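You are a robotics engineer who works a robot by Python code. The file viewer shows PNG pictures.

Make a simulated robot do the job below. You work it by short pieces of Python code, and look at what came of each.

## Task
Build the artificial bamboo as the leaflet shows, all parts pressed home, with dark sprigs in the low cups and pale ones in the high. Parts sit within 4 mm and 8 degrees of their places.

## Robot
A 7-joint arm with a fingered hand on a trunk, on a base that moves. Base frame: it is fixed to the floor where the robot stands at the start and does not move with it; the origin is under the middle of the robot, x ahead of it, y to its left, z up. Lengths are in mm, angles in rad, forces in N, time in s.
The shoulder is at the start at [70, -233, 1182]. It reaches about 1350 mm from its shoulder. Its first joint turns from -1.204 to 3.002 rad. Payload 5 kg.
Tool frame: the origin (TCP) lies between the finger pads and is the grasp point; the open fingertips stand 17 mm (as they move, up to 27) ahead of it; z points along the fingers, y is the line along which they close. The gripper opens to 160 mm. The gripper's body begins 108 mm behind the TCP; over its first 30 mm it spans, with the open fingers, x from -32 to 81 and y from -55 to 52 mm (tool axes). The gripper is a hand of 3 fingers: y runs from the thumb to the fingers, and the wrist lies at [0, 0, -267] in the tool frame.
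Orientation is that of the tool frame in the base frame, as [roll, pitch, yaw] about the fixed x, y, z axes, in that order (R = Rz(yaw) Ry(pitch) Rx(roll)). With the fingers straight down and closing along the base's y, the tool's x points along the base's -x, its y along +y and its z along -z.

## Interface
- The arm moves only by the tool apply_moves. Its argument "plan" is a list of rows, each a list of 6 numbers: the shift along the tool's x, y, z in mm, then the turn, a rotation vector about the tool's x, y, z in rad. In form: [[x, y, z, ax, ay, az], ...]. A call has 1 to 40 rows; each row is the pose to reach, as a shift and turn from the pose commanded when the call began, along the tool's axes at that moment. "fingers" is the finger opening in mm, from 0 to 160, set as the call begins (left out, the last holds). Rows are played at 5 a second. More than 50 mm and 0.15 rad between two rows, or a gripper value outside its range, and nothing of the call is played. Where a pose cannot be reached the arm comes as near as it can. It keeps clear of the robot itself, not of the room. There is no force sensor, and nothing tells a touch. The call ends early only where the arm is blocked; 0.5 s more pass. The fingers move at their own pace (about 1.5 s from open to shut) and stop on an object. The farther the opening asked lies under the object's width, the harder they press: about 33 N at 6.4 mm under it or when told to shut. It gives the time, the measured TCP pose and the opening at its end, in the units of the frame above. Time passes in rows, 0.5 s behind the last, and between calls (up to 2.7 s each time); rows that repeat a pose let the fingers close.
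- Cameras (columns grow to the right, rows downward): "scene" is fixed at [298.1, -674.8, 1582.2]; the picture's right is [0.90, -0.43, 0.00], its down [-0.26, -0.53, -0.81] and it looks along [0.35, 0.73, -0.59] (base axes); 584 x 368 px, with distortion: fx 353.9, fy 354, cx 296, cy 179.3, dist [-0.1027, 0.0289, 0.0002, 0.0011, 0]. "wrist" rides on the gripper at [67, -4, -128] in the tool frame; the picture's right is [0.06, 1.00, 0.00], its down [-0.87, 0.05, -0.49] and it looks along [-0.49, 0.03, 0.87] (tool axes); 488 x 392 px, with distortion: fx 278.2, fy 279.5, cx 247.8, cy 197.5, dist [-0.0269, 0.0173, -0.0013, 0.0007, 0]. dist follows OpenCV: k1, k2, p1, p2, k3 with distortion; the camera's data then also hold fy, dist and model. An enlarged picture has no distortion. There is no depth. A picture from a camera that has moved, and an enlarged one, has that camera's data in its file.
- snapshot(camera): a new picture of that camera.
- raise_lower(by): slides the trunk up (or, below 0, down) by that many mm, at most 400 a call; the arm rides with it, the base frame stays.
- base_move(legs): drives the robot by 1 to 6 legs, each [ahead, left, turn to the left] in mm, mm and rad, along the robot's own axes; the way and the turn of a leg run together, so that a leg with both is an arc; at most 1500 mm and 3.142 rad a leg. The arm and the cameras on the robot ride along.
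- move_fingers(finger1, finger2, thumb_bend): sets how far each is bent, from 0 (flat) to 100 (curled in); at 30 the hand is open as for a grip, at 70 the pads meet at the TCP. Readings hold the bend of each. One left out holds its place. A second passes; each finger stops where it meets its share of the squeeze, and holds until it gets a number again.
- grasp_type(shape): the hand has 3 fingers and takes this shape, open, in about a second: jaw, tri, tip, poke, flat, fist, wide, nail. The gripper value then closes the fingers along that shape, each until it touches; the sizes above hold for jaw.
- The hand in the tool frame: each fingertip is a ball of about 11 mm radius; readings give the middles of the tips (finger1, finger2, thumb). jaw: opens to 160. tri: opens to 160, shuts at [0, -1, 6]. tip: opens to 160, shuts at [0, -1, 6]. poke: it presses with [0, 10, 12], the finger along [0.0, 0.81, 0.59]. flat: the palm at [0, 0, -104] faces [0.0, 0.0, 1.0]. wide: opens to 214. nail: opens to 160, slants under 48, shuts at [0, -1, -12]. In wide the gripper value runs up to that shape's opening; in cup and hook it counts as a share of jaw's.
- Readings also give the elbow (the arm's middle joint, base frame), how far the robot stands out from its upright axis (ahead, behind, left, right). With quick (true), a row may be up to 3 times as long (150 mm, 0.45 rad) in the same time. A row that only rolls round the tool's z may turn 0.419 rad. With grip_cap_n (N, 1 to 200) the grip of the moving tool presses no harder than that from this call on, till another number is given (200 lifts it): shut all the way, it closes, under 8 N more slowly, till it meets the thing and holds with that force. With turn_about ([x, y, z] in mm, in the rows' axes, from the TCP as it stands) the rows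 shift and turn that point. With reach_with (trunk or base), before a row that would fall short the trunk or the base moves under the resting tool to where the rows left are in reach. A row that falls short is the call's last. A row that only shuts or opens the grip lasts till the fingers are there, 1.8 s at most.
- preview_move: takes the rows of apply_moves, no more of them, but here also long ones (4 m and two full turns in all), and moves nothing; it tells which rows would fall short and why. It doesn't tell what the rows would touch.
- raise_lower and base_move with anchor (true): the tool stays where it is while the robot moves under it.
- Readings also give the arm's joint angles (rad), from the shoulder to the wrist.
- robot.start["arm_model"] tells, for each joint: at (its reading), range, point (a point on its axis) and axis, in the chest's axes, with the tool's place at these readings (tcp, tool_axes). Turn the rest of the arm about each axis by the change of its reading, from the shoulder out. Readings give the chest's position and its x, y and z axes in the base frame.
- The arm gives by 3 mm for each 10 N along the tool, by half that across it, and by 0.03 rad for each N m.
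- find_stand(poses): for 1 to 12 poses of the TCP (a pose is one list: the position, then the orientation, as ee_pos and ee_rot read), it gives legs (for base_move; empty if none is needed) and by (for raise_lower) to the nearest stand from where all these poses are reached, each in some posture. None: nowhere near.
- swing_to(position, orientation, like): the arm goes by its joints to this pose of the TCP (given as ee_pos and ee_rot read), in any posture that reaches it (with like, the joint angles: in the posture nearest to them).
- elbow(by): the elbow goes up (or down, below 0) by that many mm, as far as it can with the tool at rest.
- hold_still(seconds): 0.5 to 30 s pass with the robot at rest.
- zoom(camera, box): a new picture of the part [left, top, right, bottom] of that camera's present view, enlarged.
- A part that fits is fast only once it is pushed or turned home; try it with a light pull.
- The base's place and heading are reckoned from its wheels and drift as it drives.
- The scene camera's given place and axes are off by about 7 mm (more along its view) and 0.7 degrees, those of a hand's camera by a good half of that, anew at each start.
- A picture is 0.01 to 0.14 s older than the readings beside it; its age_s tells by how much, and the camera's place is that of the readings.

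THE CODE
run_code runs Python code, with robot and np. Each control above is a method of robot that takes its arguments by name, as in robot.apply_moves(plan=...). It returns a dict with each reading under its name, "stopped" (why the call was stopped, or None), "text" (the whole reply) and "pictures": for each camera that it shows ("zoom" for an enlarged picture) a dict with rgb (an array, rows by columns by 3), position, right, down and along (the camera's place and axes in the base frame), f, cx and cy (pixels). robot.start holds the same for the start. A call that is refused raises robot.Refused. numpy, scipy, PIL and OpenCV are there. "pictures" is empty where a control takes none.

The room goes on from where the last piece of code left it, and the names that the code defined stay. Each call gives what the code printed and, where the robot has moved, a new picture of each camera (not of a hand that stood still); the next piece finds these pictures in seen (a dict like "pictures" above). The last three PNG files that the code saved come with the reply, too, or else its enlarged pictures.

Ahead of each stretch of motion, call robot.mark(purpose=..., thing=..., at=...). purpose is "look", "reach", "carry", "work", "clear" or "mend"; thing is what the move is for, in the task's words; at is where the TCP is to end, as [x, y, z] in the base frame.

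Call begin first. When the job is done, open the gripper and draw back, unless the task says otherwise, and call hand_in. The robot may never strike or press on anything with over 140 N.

Request:
begin()

```text
The code runs in /workdir/runs/start0.
t: 0.0
ee_pos: [278.0, 391.7, 1107.0]
ee_rot: [-3.141, -0.003, -3.14]
finger_gap: 159.6
shape: jaw
bend: [30.0, 30.0, 30.0]
fingertips: [[15.6, 90.1, 6.9], [-15.0, 89.2, 7.0], [0.2, -91.3, 5.3]]
joint angles: [2.171, -0.384, -1.281, 1.819, -1.461, 0.541, 2.316]
elbow: [481.9, 8.8, 1475.8]
trunk travel left (down, up): [-572.0, 368.0]
robot x, y, heading: [0.2, -1.0, -0.0]
stands out: [589.0, 280.0, 495.0, 323.0]
chest position: [3.2, 1.0, 1180.9]
chest axes: [[1.0, 0.0, -0.0031], [0.0, 1.0, -0.0005], [0.0031, 0.0005, 1.0]]
at 0 s; pictures: scene, wrist
```

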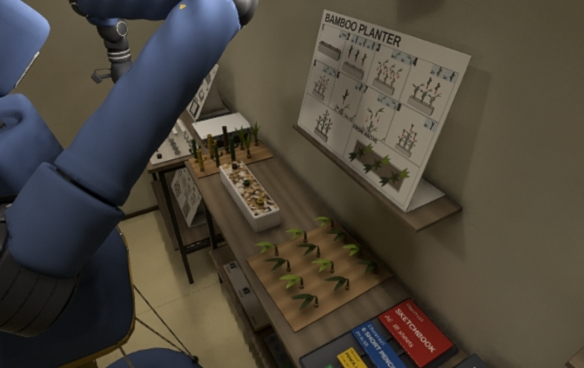

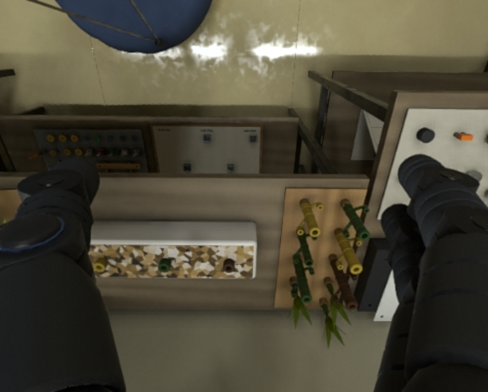

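```python
from PIL import Image
import cv2
print(robot.start.keys())
print(robot.start['arm_model'])
for k,v in robot.start['pictures'].items():
    print(k,{a:b for a,b in v.items() if a!='rgb'})
r=robot.zoom(camera='scene',box=[290,0,480,215])
print(r['text'])
z=r['pictures']['zoom']; print(z['rgb'].shape,{a:b for a,b in z.items() if a!='rgb'})
```

```text
dict_keys(['stopped', 'text', 't', 'ee_pos', 'ee_rot', 'finger_gap', 'shape', 'bend', 'fingertips', 'joint angles', 'elbow', 'trunk travel left (down, up)', 'robot x, y, heading', 'stands out', 'chest position', 'chest axes', 'pictures', 'arm_model'])
{'at': [2.17067, -0.3845, -1.2802, 1.81828, -1.46067, 0.54018, 2.31518], 'range': [[-1.15192, 2.96706], [-0.40143, 2.56563], [-2.56563, 2.56563], [0.03491, 2.51327], [-1.46608, 1.46608], [-2.00713, 2.00713], [-3.00197, 3.00197]], 'point': [[66.4, -145.8, 0.7], [66.4, -233.8, 0.6], [195.0, -170.6, 89.2], [477.9, 10.2, 297.2], [233.7, 358.4, 275.5], [269.8, 391.3, 194.9], [270.0, 391.3, 139.9]], 'axis': [[0.0, -1.0, -0.0005], [0.5671, 0.0004, -0.8237], [0.7635, 0.3748, 0.5259], [-0.4548, -0.266, 0.8499], [0.628, 0.5809, 0.5178], [-0.6776, 0.7354, -0.0031], [0.0051, 0.0005, -1.0]], 'slides': [False, False, False, False, False, False, False], 'tcp': [271.1, 391.4, -71.8], 'tool_axes': [[-1.0, -0.0001, -0.0051], [-0.0001, 1.0, 0.0005], [0.0051, 0.0005, -1.0]]}
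scene {'position': array([ 298.1, -674.8, 1582.2]), 'right': array([ 0.9006, -0.4346,  0.    ]), 'down': array([-0.2552, -0.5289, -0.8094]), 'along': array([ 0.3517,  0.729 , -0.5873]), 'f': 353.9, 'cx': 296.0, 'cy': 179.3, 'fy': 354.0, 'dist': array([-0.1027,  0.0289,  0.0002,  0.0011,  0.    ]), 'model': 'radial', 'age_s': 0.072}
wrist {'position': array([ 211.2,  387.6, 1234.7]), 'right': array([-0.0624,  0.9981, -0.0012]), 'down': array([0.8694, 0.055 , 0.4911]), 'along': array([ 0.4903,  0.0296, -0.8711]), 'f': 278.2, 'cx': 247.8, 'cy': 197.5, 'fy': 279.5, 'dist': array([-0.0269,  0.0173, -0.0013,  0.0007,  0.    ]), 'model': 'radial', 'age_s': 0.043}
1.65 times; it has an f, cx and cy of its own
(372, 584, 3) {'position': array([ 298.1, -674.8, 1582.2]), 'right': array([ 0.9006, -0.4346,  0.    ]), 'down': array([-0.2552, -0.5289, -0.8094]), 'along': array([ 0.3517,  0.729 , -0.5873]), 'f': 585.0, 'cx': 137.3, 'cy': 311.6, 'age_s': 0.072}
at 0 s; pictures: 002_zoom.png
```

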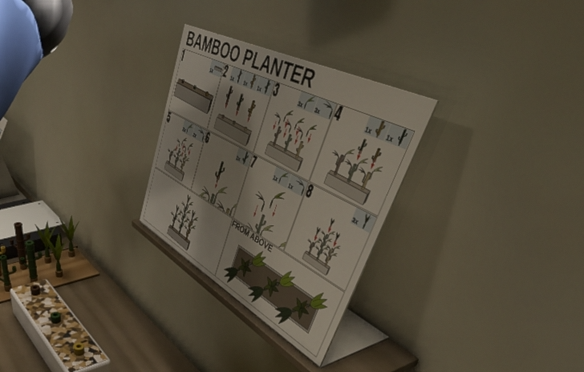

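```python
def zz(cam,box,name=None,scale=1,gain=1.0):
    r=robot.zoom(camera=cam,box=box)
    z=r['pictures']['zoom']
    if name:
        im=z['rgb']
        if gain!=1: im=np.clip(im.astype(float)*gain,0,255).astype(np.uint8)
        im=Image.fromarray(im)
        if scale!=1: im=im.resize((int(im.width*scale),int(im.height*scale)),Image.LANCZOS)
        im.save(name)
    return z
a=zz('scene',[305,22,402,84],'a.png',2,1.6)
b=zz('scene',[365,45,462,120],'b.png',2,1.6)
c=zz('scene',[295,60,392,130],'c.png',2,1.6)
```

```text
at 0 s; pictures: a.png, b.png, c.png
```

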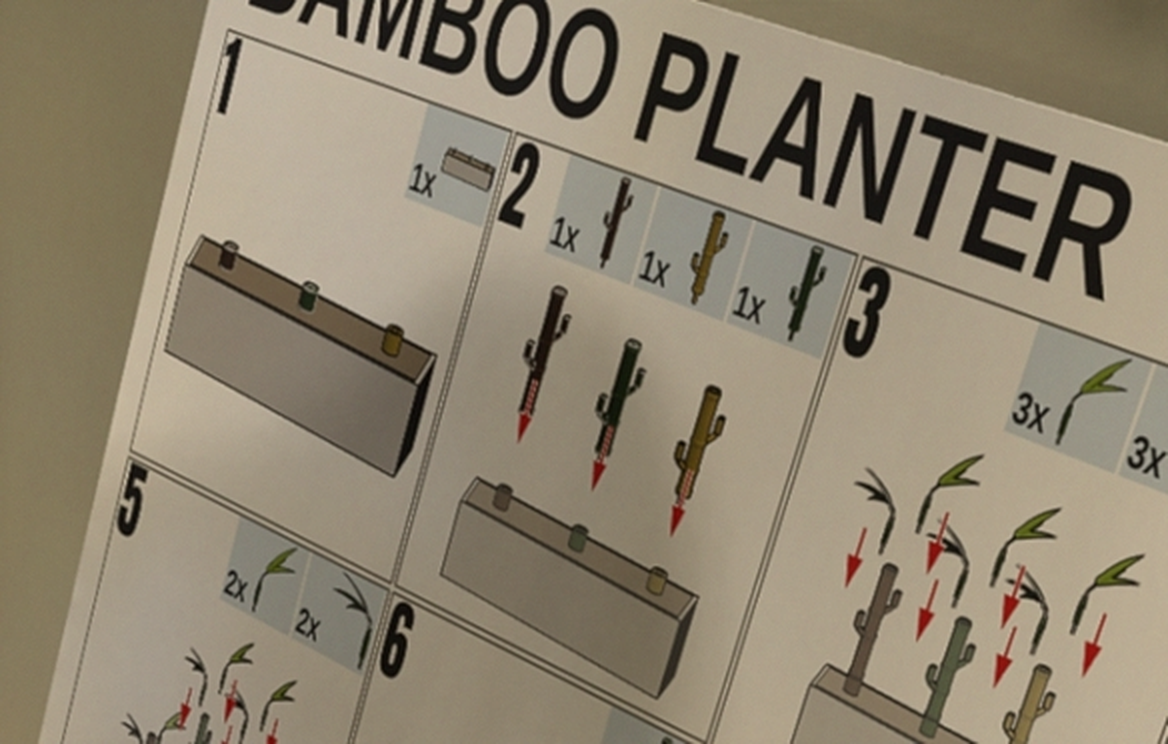

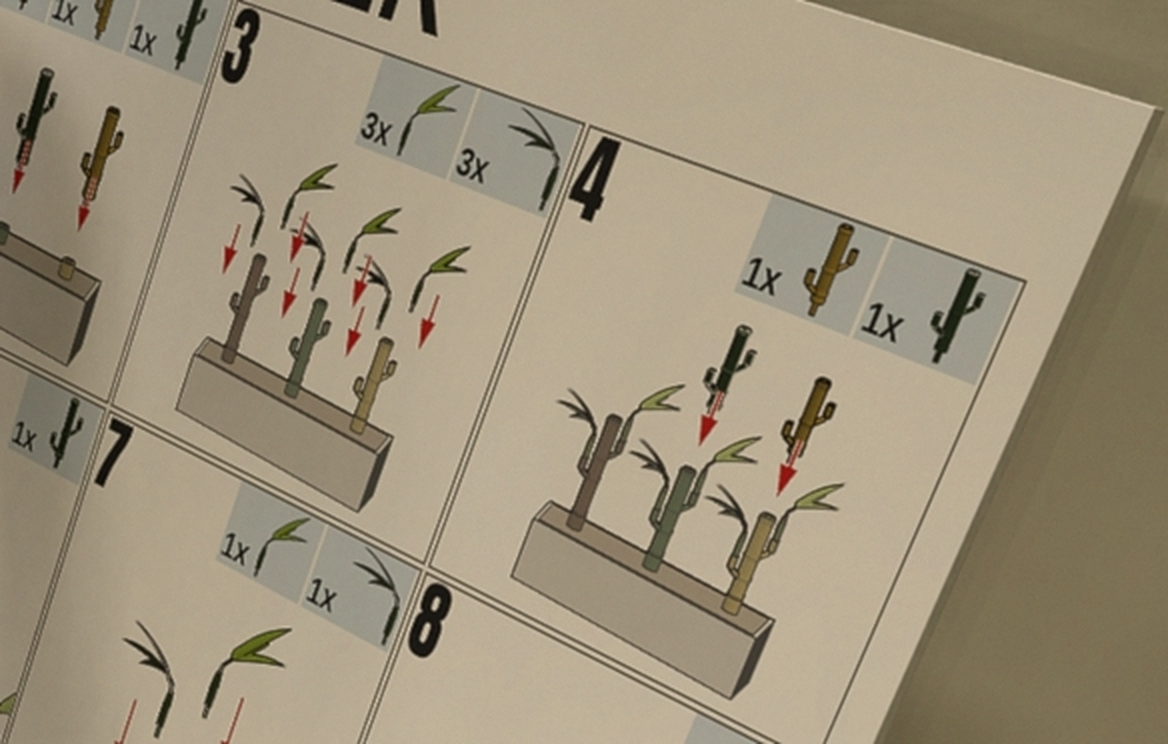

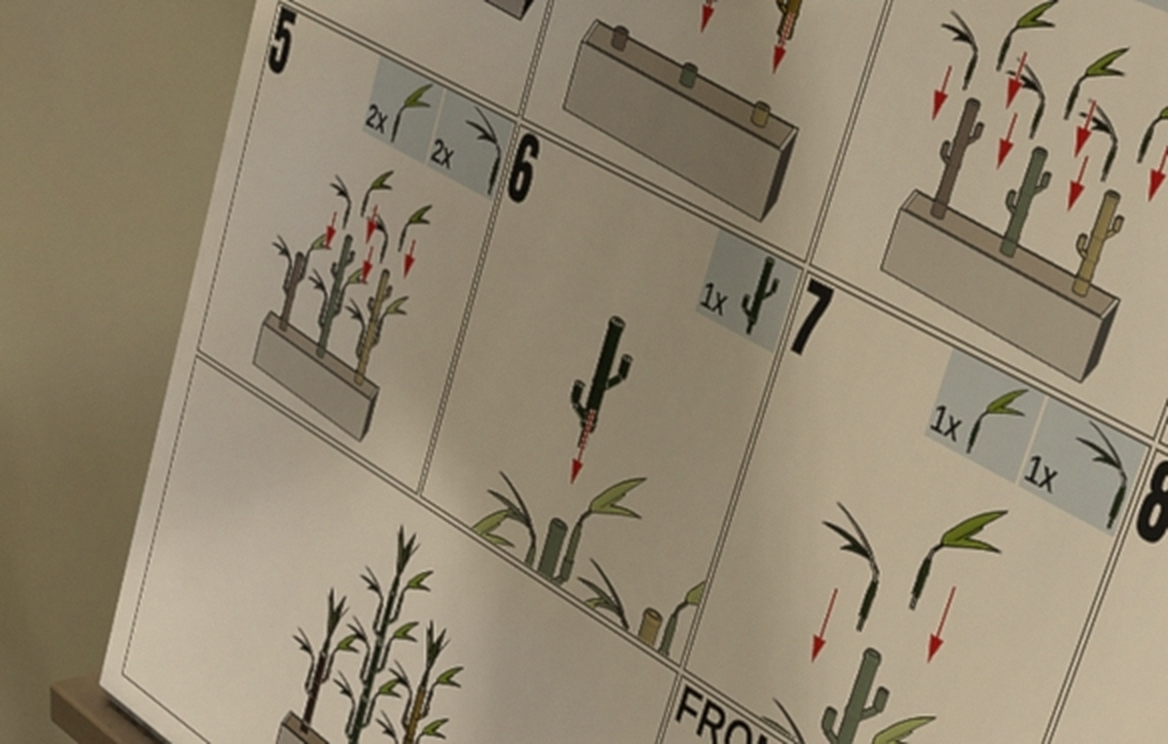

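```python
a=zz('scene',[350,100,447,170],'a.png',2,1.6)
b=zz('scene',[335,130,432,205],'b.png',2,1.6)
c=zz('scene',[285,95,382,160],'c.png',2,1.6)
```

```text
at 0 s; pictures: a.png, b.png, c.png
```

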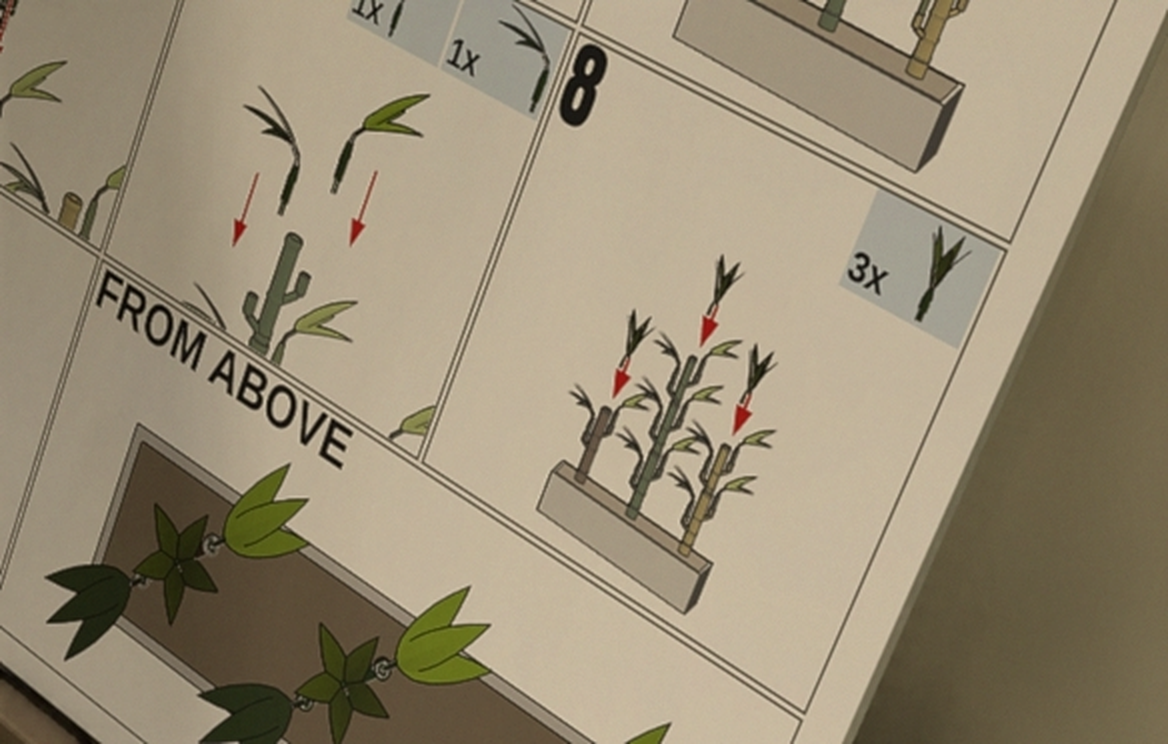

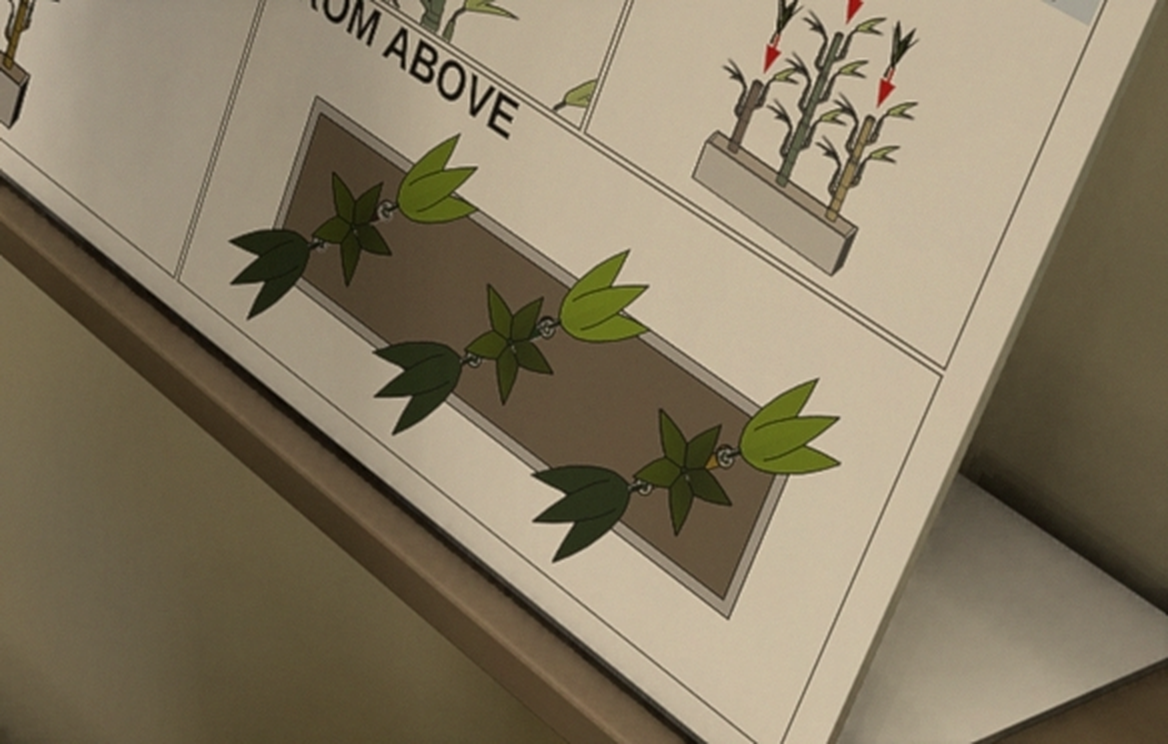

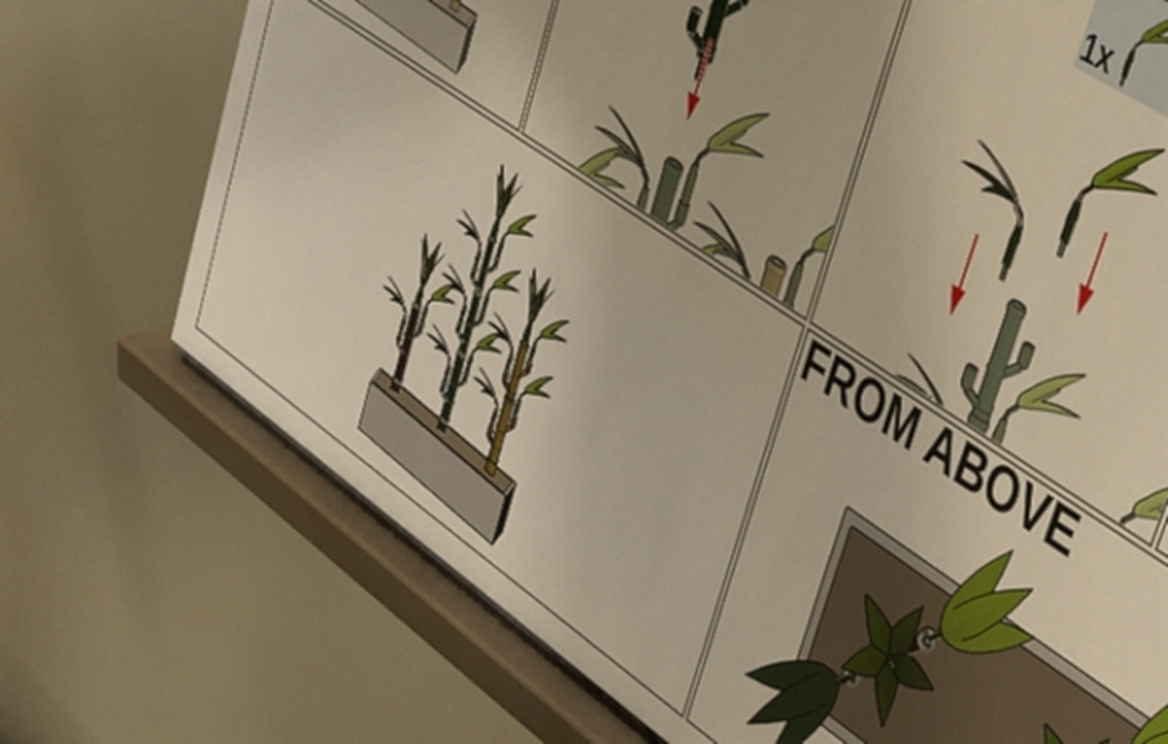

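```python
a=zz('scene',[180,115,277,180],'a.png',2,1.6)
b=zz('scene',[205,155,302,235],'b.png',2,1.6)
c=zz('scene',[240,205,400,335],'c.png',2,1.6)
```

```text
at 0 s; pictures: a.png, b.png, c.png
```

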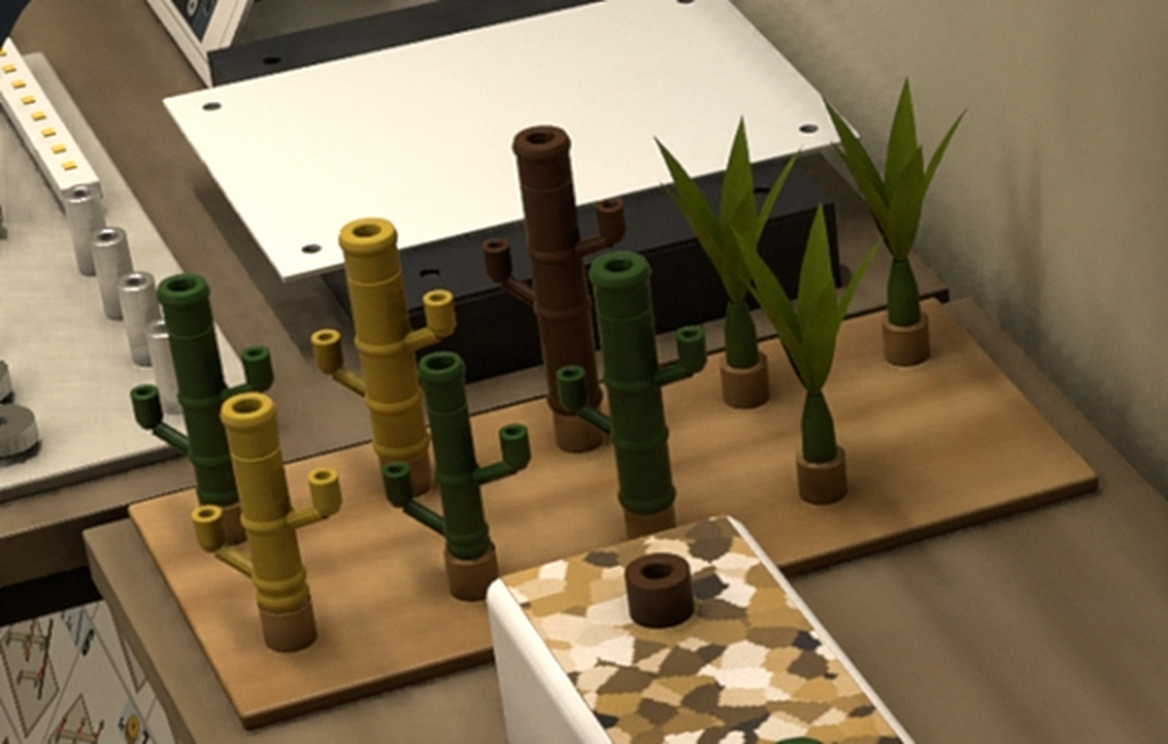

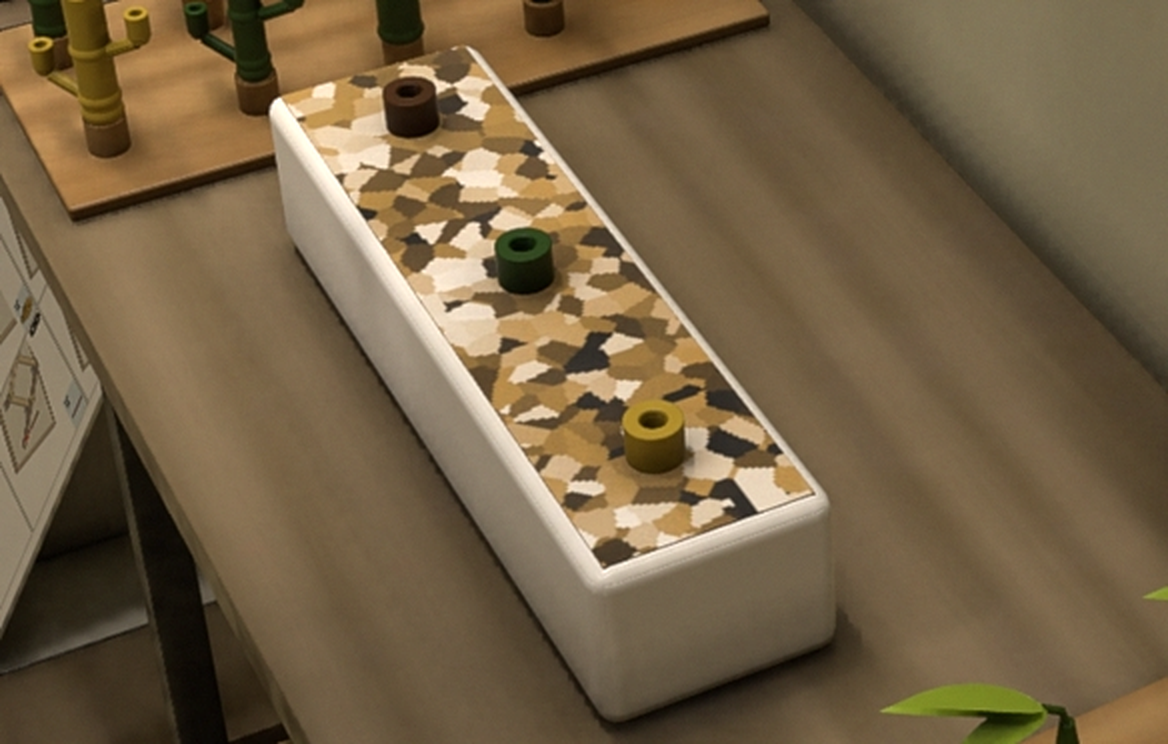

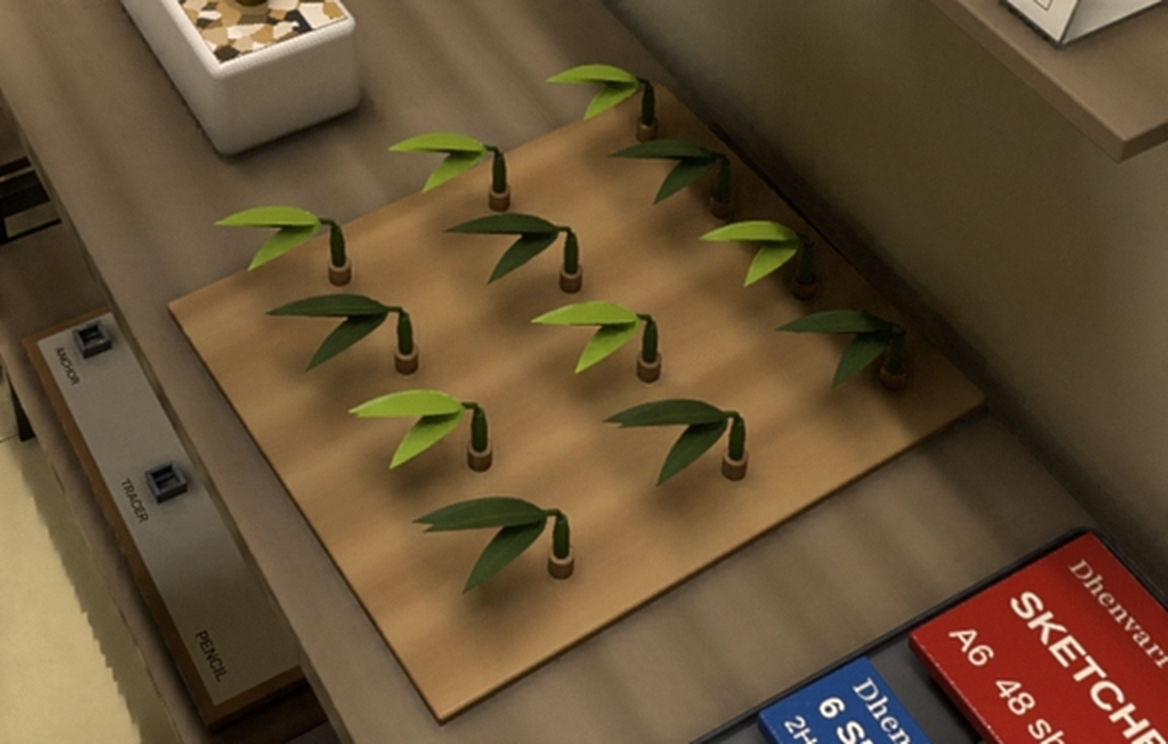

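```python
a=zz('wrist',[265,180,385,300],'a.png',2,1.6)
b=zz('wrist',[270,250,390,355],'b.png',2,1.6)
c=zz('wrist',[80,200,270,310],'c.png',2,1.6)
```

```text
at 0 s; pictures: a.png, b.png, c.png
```

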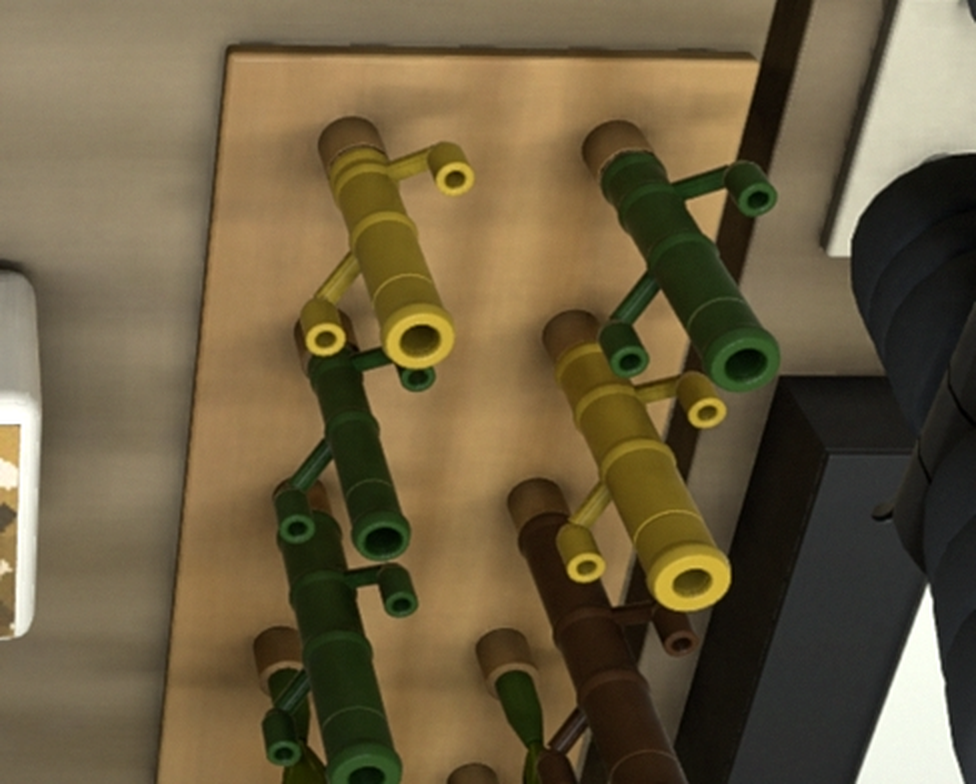

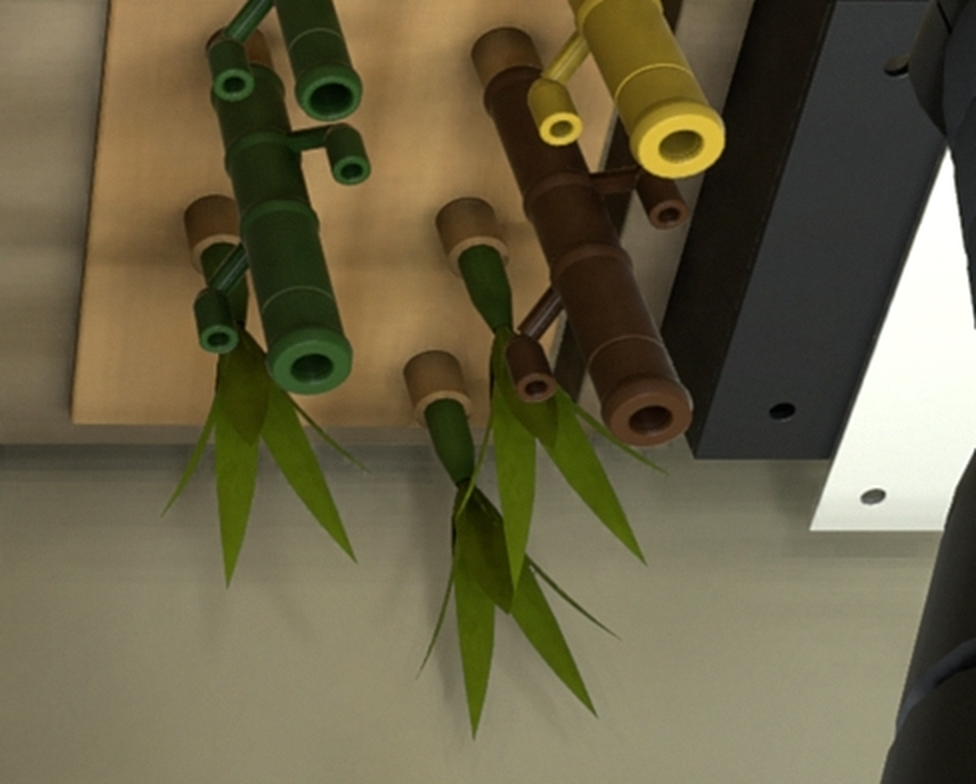

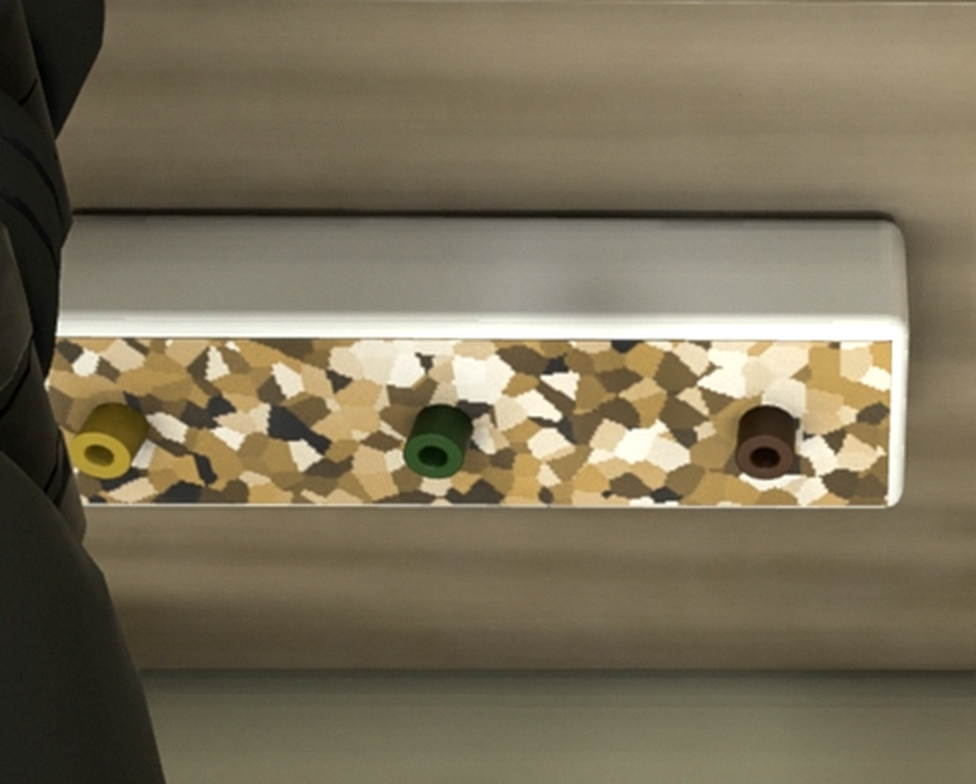

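```python
from scipy.spatial.transform import Rotation as Rot
np.set_printoptions(precision=2,suppress=True,linewidth=160)
V={}
def Z(key,cam,box,save=None,scale=2,gain=1.6):
    z=dict(zz(cam,box,save,scale,gain)); z['scale']=scale; z['cam']=cam
    V[key]=z; return z
def ray(z,uv):
    if isinstance(z,str): z=V[z]
    s=z.get('scale',1)
    u=(uv[0]+0.5)/s-0.5; v=(uv[1]+0.5)/s-0.5
    d=z['along']+(u-z['cx'])/z['f']*z['right']+(v-z['cy'])/z['f']*z['down']
    return np.array(z['position'],float),d/np.linalg.norm(d)
def tri(*obs):
    A=np.zeros((3,3));b=np.zeros(3);rs=[]
    for z,uv in obs:
        o,d=ray(z,uv);M=np.eye(3)-np.outer(d,d);A+=M;b+=M@o;rs.append((o,M))
    p=np.linalg.solve(A,b)
    return p,np.array([np.linalg.norm(M@(p-o)) for o,M in rs])
def onz(z,uv,h):
    o,d=ray(z,uv);return o+d*(h-o[2])/d[2]
def proj(z,p):
    if isinstance(z,str): z=V[z]
    s=z.get('scale',1);q=np.array(p)-z['position']
    w=q@z['along']
    return np.array([((q@z['right'])/w*z['f']+z['cx']+.5)*s-.5,((q@z['down'])/w*z['f']+z['cy']+.5)*s-.5]).T
Z('s_st','scene',[180,115,277,180]);Z('s_pl','scene',[205,155,302,235]);Z('s_sp','scene',[240,205,400,335])
Z('w0a','wrist',[265,180,385,300]);Z('w0b','wrist',[270,250,390,355]);Z('w0c','wrist',[80,200,270,310])
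pts={'Y2top':(('s_st',(247,405)),('w0a',(419,340))),
'G2top':(('s_st',(183,286)),('w0a',(743,361))),
'G3top':(('s_st',(442,362)),('w0a',(381,538))),
'Y1top':(('s_st',(367,231)),('w0a',(689,579))),
'G1top':(('s_st',(620,264)),('w0b',(311,366))),
'B1top':(('s_st',(541,137)),('w0b',(649,416))),
'Y2lo':(('s_st',(206,513)),('w0a',(454,178))),
'Y2hi':(('s_st',(324,476)),('w0a',(325,339))),
'G2lo':(('s_st',(145,392)),('w0a',(757,199))),
'G2hi':(('s_st',(255,353)),('w0a',(628,359))),
'G3lo':(('s_st',(396,470)),('w0a',(418,377))),
'G3hi':(('s_st',(514,432)),('w0a',(296,527))),
'Y1lo':(('s_st',(325,338)),('w0a',(707,412))),
'Y1hi':(('s_st',(438,298)),('w0a',(586,567))),
'G1lo':(('s_st',(570,373)),('w0b',(352,170))),
'G1hi':(('s_st',(691,334)),('w0b',(218,339))),
'B1lo':(('s_st',(496,246)),('w0b',(668,214))),
'B1hi':(('s_st',(610,205)),('w0b',(536,387))),
'sB':(('s_pl',(410,90)),('w0c',(765,457))),
'sG':(('s_pl',(523,244)),('w0c',(434,456))),
'sY':(('s_pl',(653,419)),('w0c',(100,455))),
'board_c1':(('s_st',(245,718)),('w0a',(229,53))),
'board_c2':(('s_st',(1096,478)),('w0b',(73,424))),
}
P0={}
for k,o in pts.items():
    p,e=tri(*o);P0[k]=p;print(k,p,e)
```

```text
Y2top [458.81 504.91 894.28] [1.79 1.79]
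G2top [454.85 577.68 902.41] [2.41 2.41]
G3top [524.56 508.38 890.7 ] [2.94 2.94]
Y1top [519.91 581.25 905.51] [3.18 3.18]
G1top [590.24 512.17 909.78] [3.44 3.44]
B1top [585.97 585.93 923.92] [3.95 3.95]
Y2lo [441.09 519.98 848.6 ] [1.36 1.36]
Y2hi [477.08 489.6  870.4 ] [1.67 1.67]
G2lo [437.44 592.74 857.46] [1.65 1.65]
G2hi [472.29 562.19 879.8 ] [2.29 2.29]
G3lo [506.69 523.79 845.05] [1.91 1.91]
G3hi [542.27 492.68 867.57] [2.4 2.4]
Y1lo [502.28 596.62 860.1 ] [2.2 2.2]
Y1hi [538.05 566.28 882.56] [2.67 2.67]
G1lo [571.85 527.36 864.17] [2.72 2.72]
G1hi [608.08 496.26 886.67] [2.94 2.94]
B1lo [568.04 600.66 878.35] [3.11 3.11]
B1hi [603.82 570.27 901.08] [3.31 3.31]
sB [557.05 375.81 877.17] [2.13 2.13]
sG [564.04 262.9  875.97] [1.47 1.47]
sY [570.85 148.98 875.55] [1.19 1.19]
board_c1 [434.38 468.16 799.21] [0.97 0.97]
board_c2 [749.72 483.36 797.2 ] [2.56 2.56]
at 0 s; pictures: 018_zoom.png, 019_zoom.png, 020_zoom.png
```

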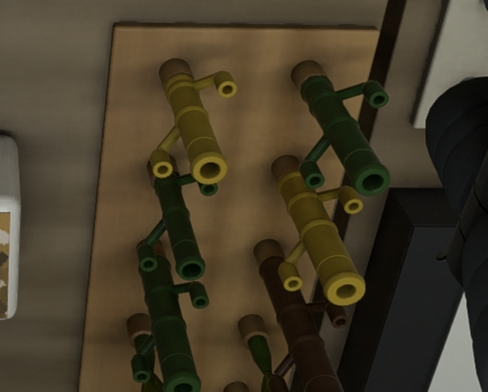

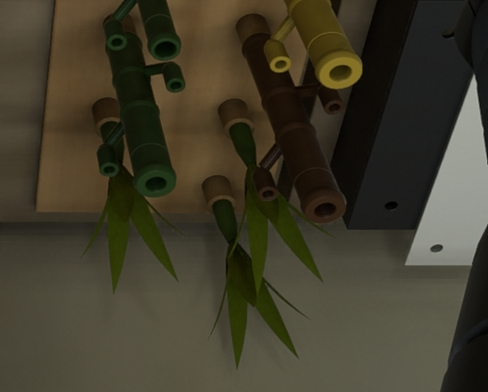

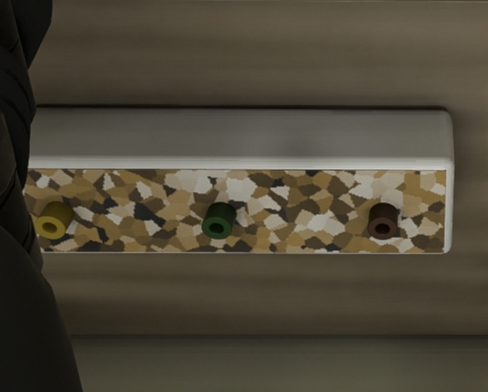

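```python
S=dict(robot.start['pictures']['scene'])
def undist(z,uv):
    K=np.array([[z['f'],0,z['cx']],[0,z['fy'],z['cy']],[0,0,1]])
    p=cv2.undistortPoints(np.array([[uv]],float),K,z['dist'])[0,0]
    d=z['along']+p[0]*z['right']+p[1]*z['down'];return np.array(z['position']),d/np.linalg.norm(d)
for nm,uv in {'c1':(168,303),'c2':(441,719),'c3':(986,402),'c4':(663,85)}.items():
    print(nm,onz('s_sp',uv,799))
hold={'p1':(340,264),'p2':(499,192),'p3':(646,121),'d1':(406,353),'d2':(570,272),'d3':(722,197),'p4':(480,450),'p5':(649,360),'p6':(804,279),'d4':(561,556),'d5':(735,458),'d6':(893,368)}
for k,uv in hold.items(): print(k,onz('s_sp',uv,811))
Z('s_shelf','scene',[380,160,477,240],'a.png')
Z('s_shelf2','scene',[280,0,480,240],'b.png')
Z('s_sp1','scene',[245,230,342,295],'c.png')
```

```text
c1 [466.41   6.67 799.  ]
c2 [ 494.92 -260.68  799.  ]
c3 [ 807.54 -228.02  799.  ]
c4 [782.3   38.12 799.  ]
p1 [553.14 -17.64 811.  ]
p2 [651.09  -7.55 811.  ]
p3 [750.89   5.65 811.  ]
d1 [559.55 -85.69 811.  ]
d2 [658.29 -74.48 811.  ]
d3 [757.87 -63.21 811.  ]
p4 [ 566.76 -153.45  811.  ]
p5 [ 665.91 -141.88  811.  ]
p6 [ 764.77 -131.15  811.  ]
d4 [ 573.95 -220.43  811.  ]
d5 [ 672.79 -209.64  811.  ]
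d6 [ 771.58 -198.38  811.  ]
at 0 s; pictures: a.png, b.png, c.png
```

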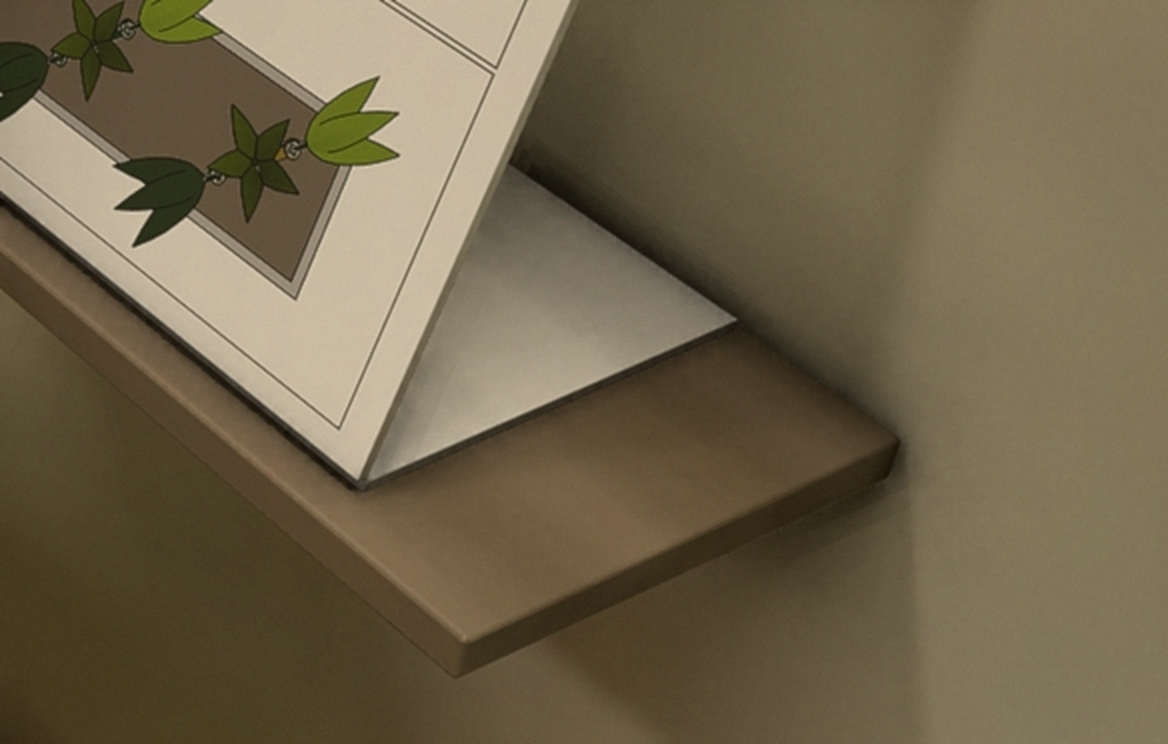

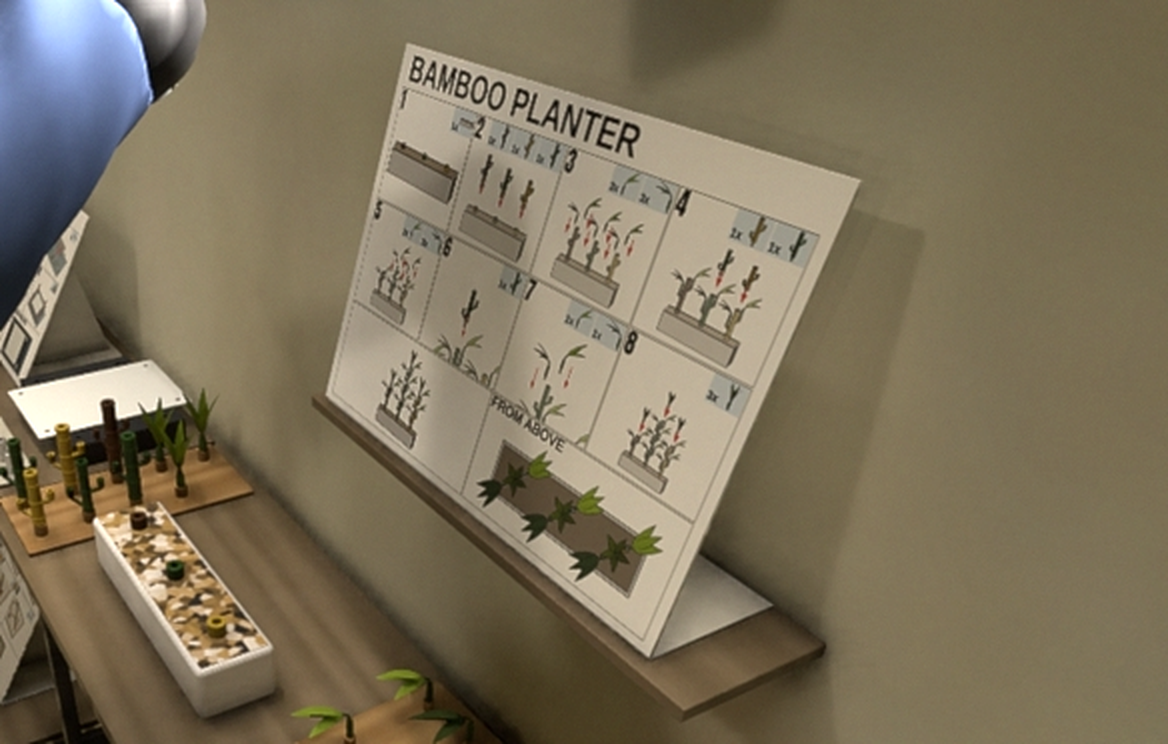

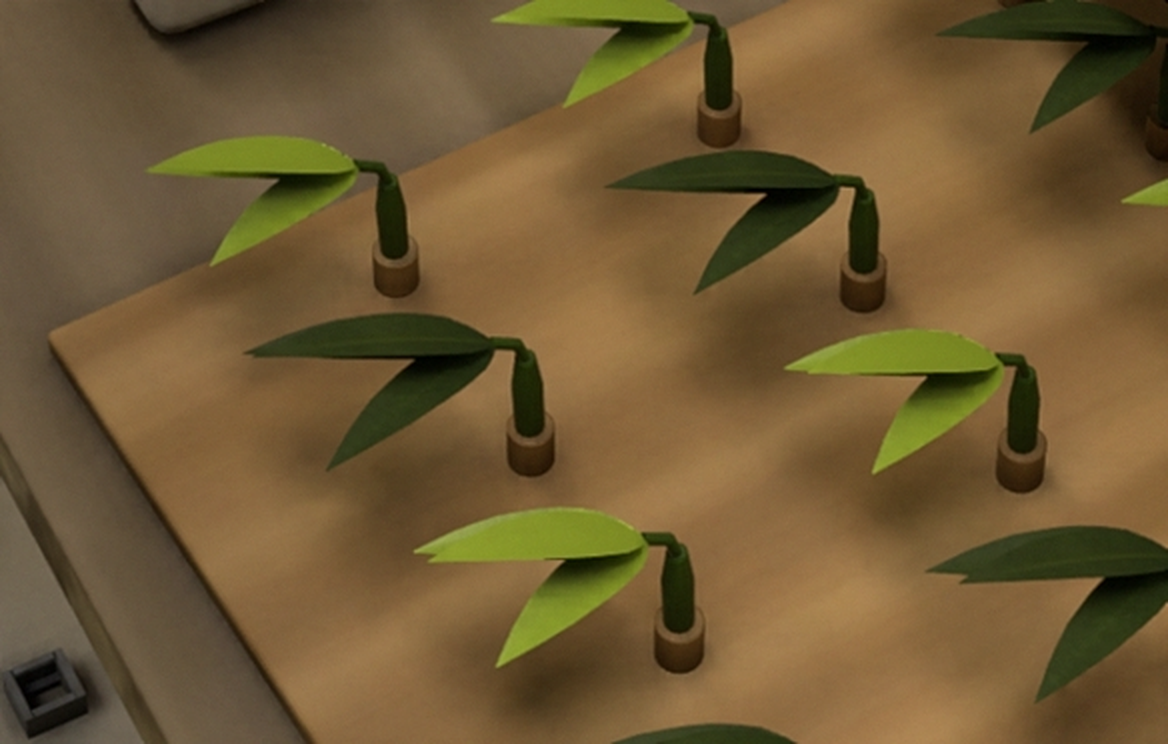

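```python
for uv in [(100,668),(900,668)]: print('wall/table',onz('w0c',uv,795))
for uv in [(50,443),(450,443)]: print('wall/table',onz('w0b',uv,795))
W0=dict(robot.start['pictures']['wrist'])
for uv in [(105,176),(200,176),(330,176)]:
    o,d=undist(W0,uv);print('front',o+d*(795-o[2])/d[2])
for uv in [(800,0),(1168,400)]: print('wall/table s',onz('s_pl',uv,795))
print(onz('s_sp',(1120,520),795))
def onplane(z,uv,p0,n):
    o,d=ray(z,uv);return o+d*((np.array(p0)-o)@n)/(d@n)
th=np.radians(3.4);n=np.array([np.cos(th),np.sin(th),0])
for wx in (780,790,800):
    pb=onplane('s_shelf',(898,440),[wx,260,0],n)
    print(wx,pb,onz('s_shelf',(462,642),pb[2]),onz('s_shelf2',(313,397),pb[2]),onz('s_shelf',(362,488),pb[2]),onz('s_shelf2',(327,397),pb[2]))
Z('s_top','scene',[335,130,432,205])
# leaflet plane from its four corners
c=[(407,43),(860,181),(649,657),(327,397)]
ds=[ray('s_shelf2',q)[1] for q in c]
h=np.cross(np.cross(ds[0],ds[1]),np.cross(ds[3],ds[2]));h/=np.linalg.norm(h)
v=np.cross(np.cross(ds[0],ds[3]),np.cross(ds[1],ds[2]));v/=np.linalg.norm(v)
print(h,v,h@v)
```

```text
wall/table [783.54  68.94 795.  ]
wall/table [759.87 438.48 795.  ]
wall/table [757.91 476.32 795.  ]
wall/table [749.76 603.58 795.  ]
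front [431.72 150.14 795.  ]
front [421.27 316.8  795.  ]
front [407.03 542.7  795.  ]
wall/table s [771.49 495.33 795.  ]
wall/table s [784.74 169.27 795.  ]
[ 823.4  -307.34  795.  ]
780 [ 816.28 -350.63 1138.83] [ 691.46 -357.87 1138.83] [ 666.01  106.92 1138.83] [ 703.9  -313.37 1138.83] [ 677.53  101.36 1138.83]
790 [ 825.92 -344.59 1130.58] [ 698.77 -351.98 1130.58] [ 672.85  121.46 1130.58] [ 711.45 -306.64 1130.58] [ 684.59  115.8  1130.58]
800 [ 835.56 -338.56 1122.33] [ 706.09 -346.08 1122.33] [ 679.7   136.01 1122.33] [ 719.   -299.92 1122.33] [ 691.65  130.24 1122.33]
[-0.07  1.    0.  ] [-0.23 -0.01 -0.97] 0.004422753256674126
at 0 s; pictures: 024_zoom.png
```

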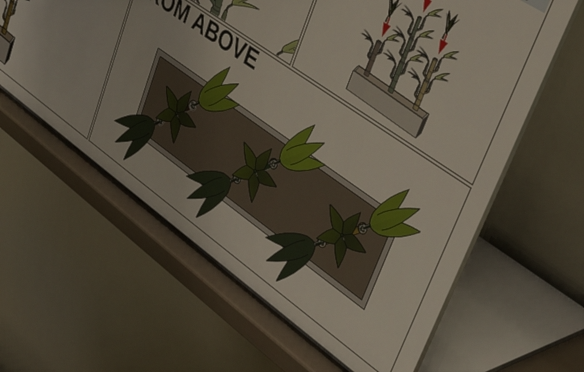

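```python
hh=-h if h[1]>0 else h   # to the right on the leaflet
vv=v if v[2]<0 else -v   # down
vv=vv-hh*(hh@vv);vv/=np.linalg.norm(vv)
nn=np.cross(hh,vv)
L0=np.array([703.9,-313.37,1138.83])
def rectify(key,box_uv,res=0.15):
    z=V[key]
    ps=np.array([onplane(key,q,L0,nn) for q in box_uv])
    a=(ps-L0)@hh;b=(ps-L0)@vv
    A,B=np.meshgrid(np.arange(a.min(),a.max(),res),np.arange(b.min(),b.max(),res))
    P=L0+A[...,None]*hh+B[...,None]*vv
    q=P-z['position'];w=q@z['along']
    mx=((q@z['right'])/w*z['f']+z['cx']).astype(np.float32);my=((q@z['down'])/w*z['f']+z['cy']).astype(np.float32)
    return np.clip(cv2.remap(z['rgb'],mx,my,cv2.INTER_CUBIC)*1.9,0,255).astype(np.uint8)
im=rectify('s_top',[(250,60),(900,400),(760,680),(190,280)],0.17);Image.fromarray(im).save('a.png');print(im.shape)
Z('f1','wrist',[0,130,180,300],'b.png',2,3)
Z('f2','wrist',[330,130,488,300],'c.png',2,3)
```

```text
(438, 1112, 3)
at 0 s; pictures: a.png, b.png, c.png
```

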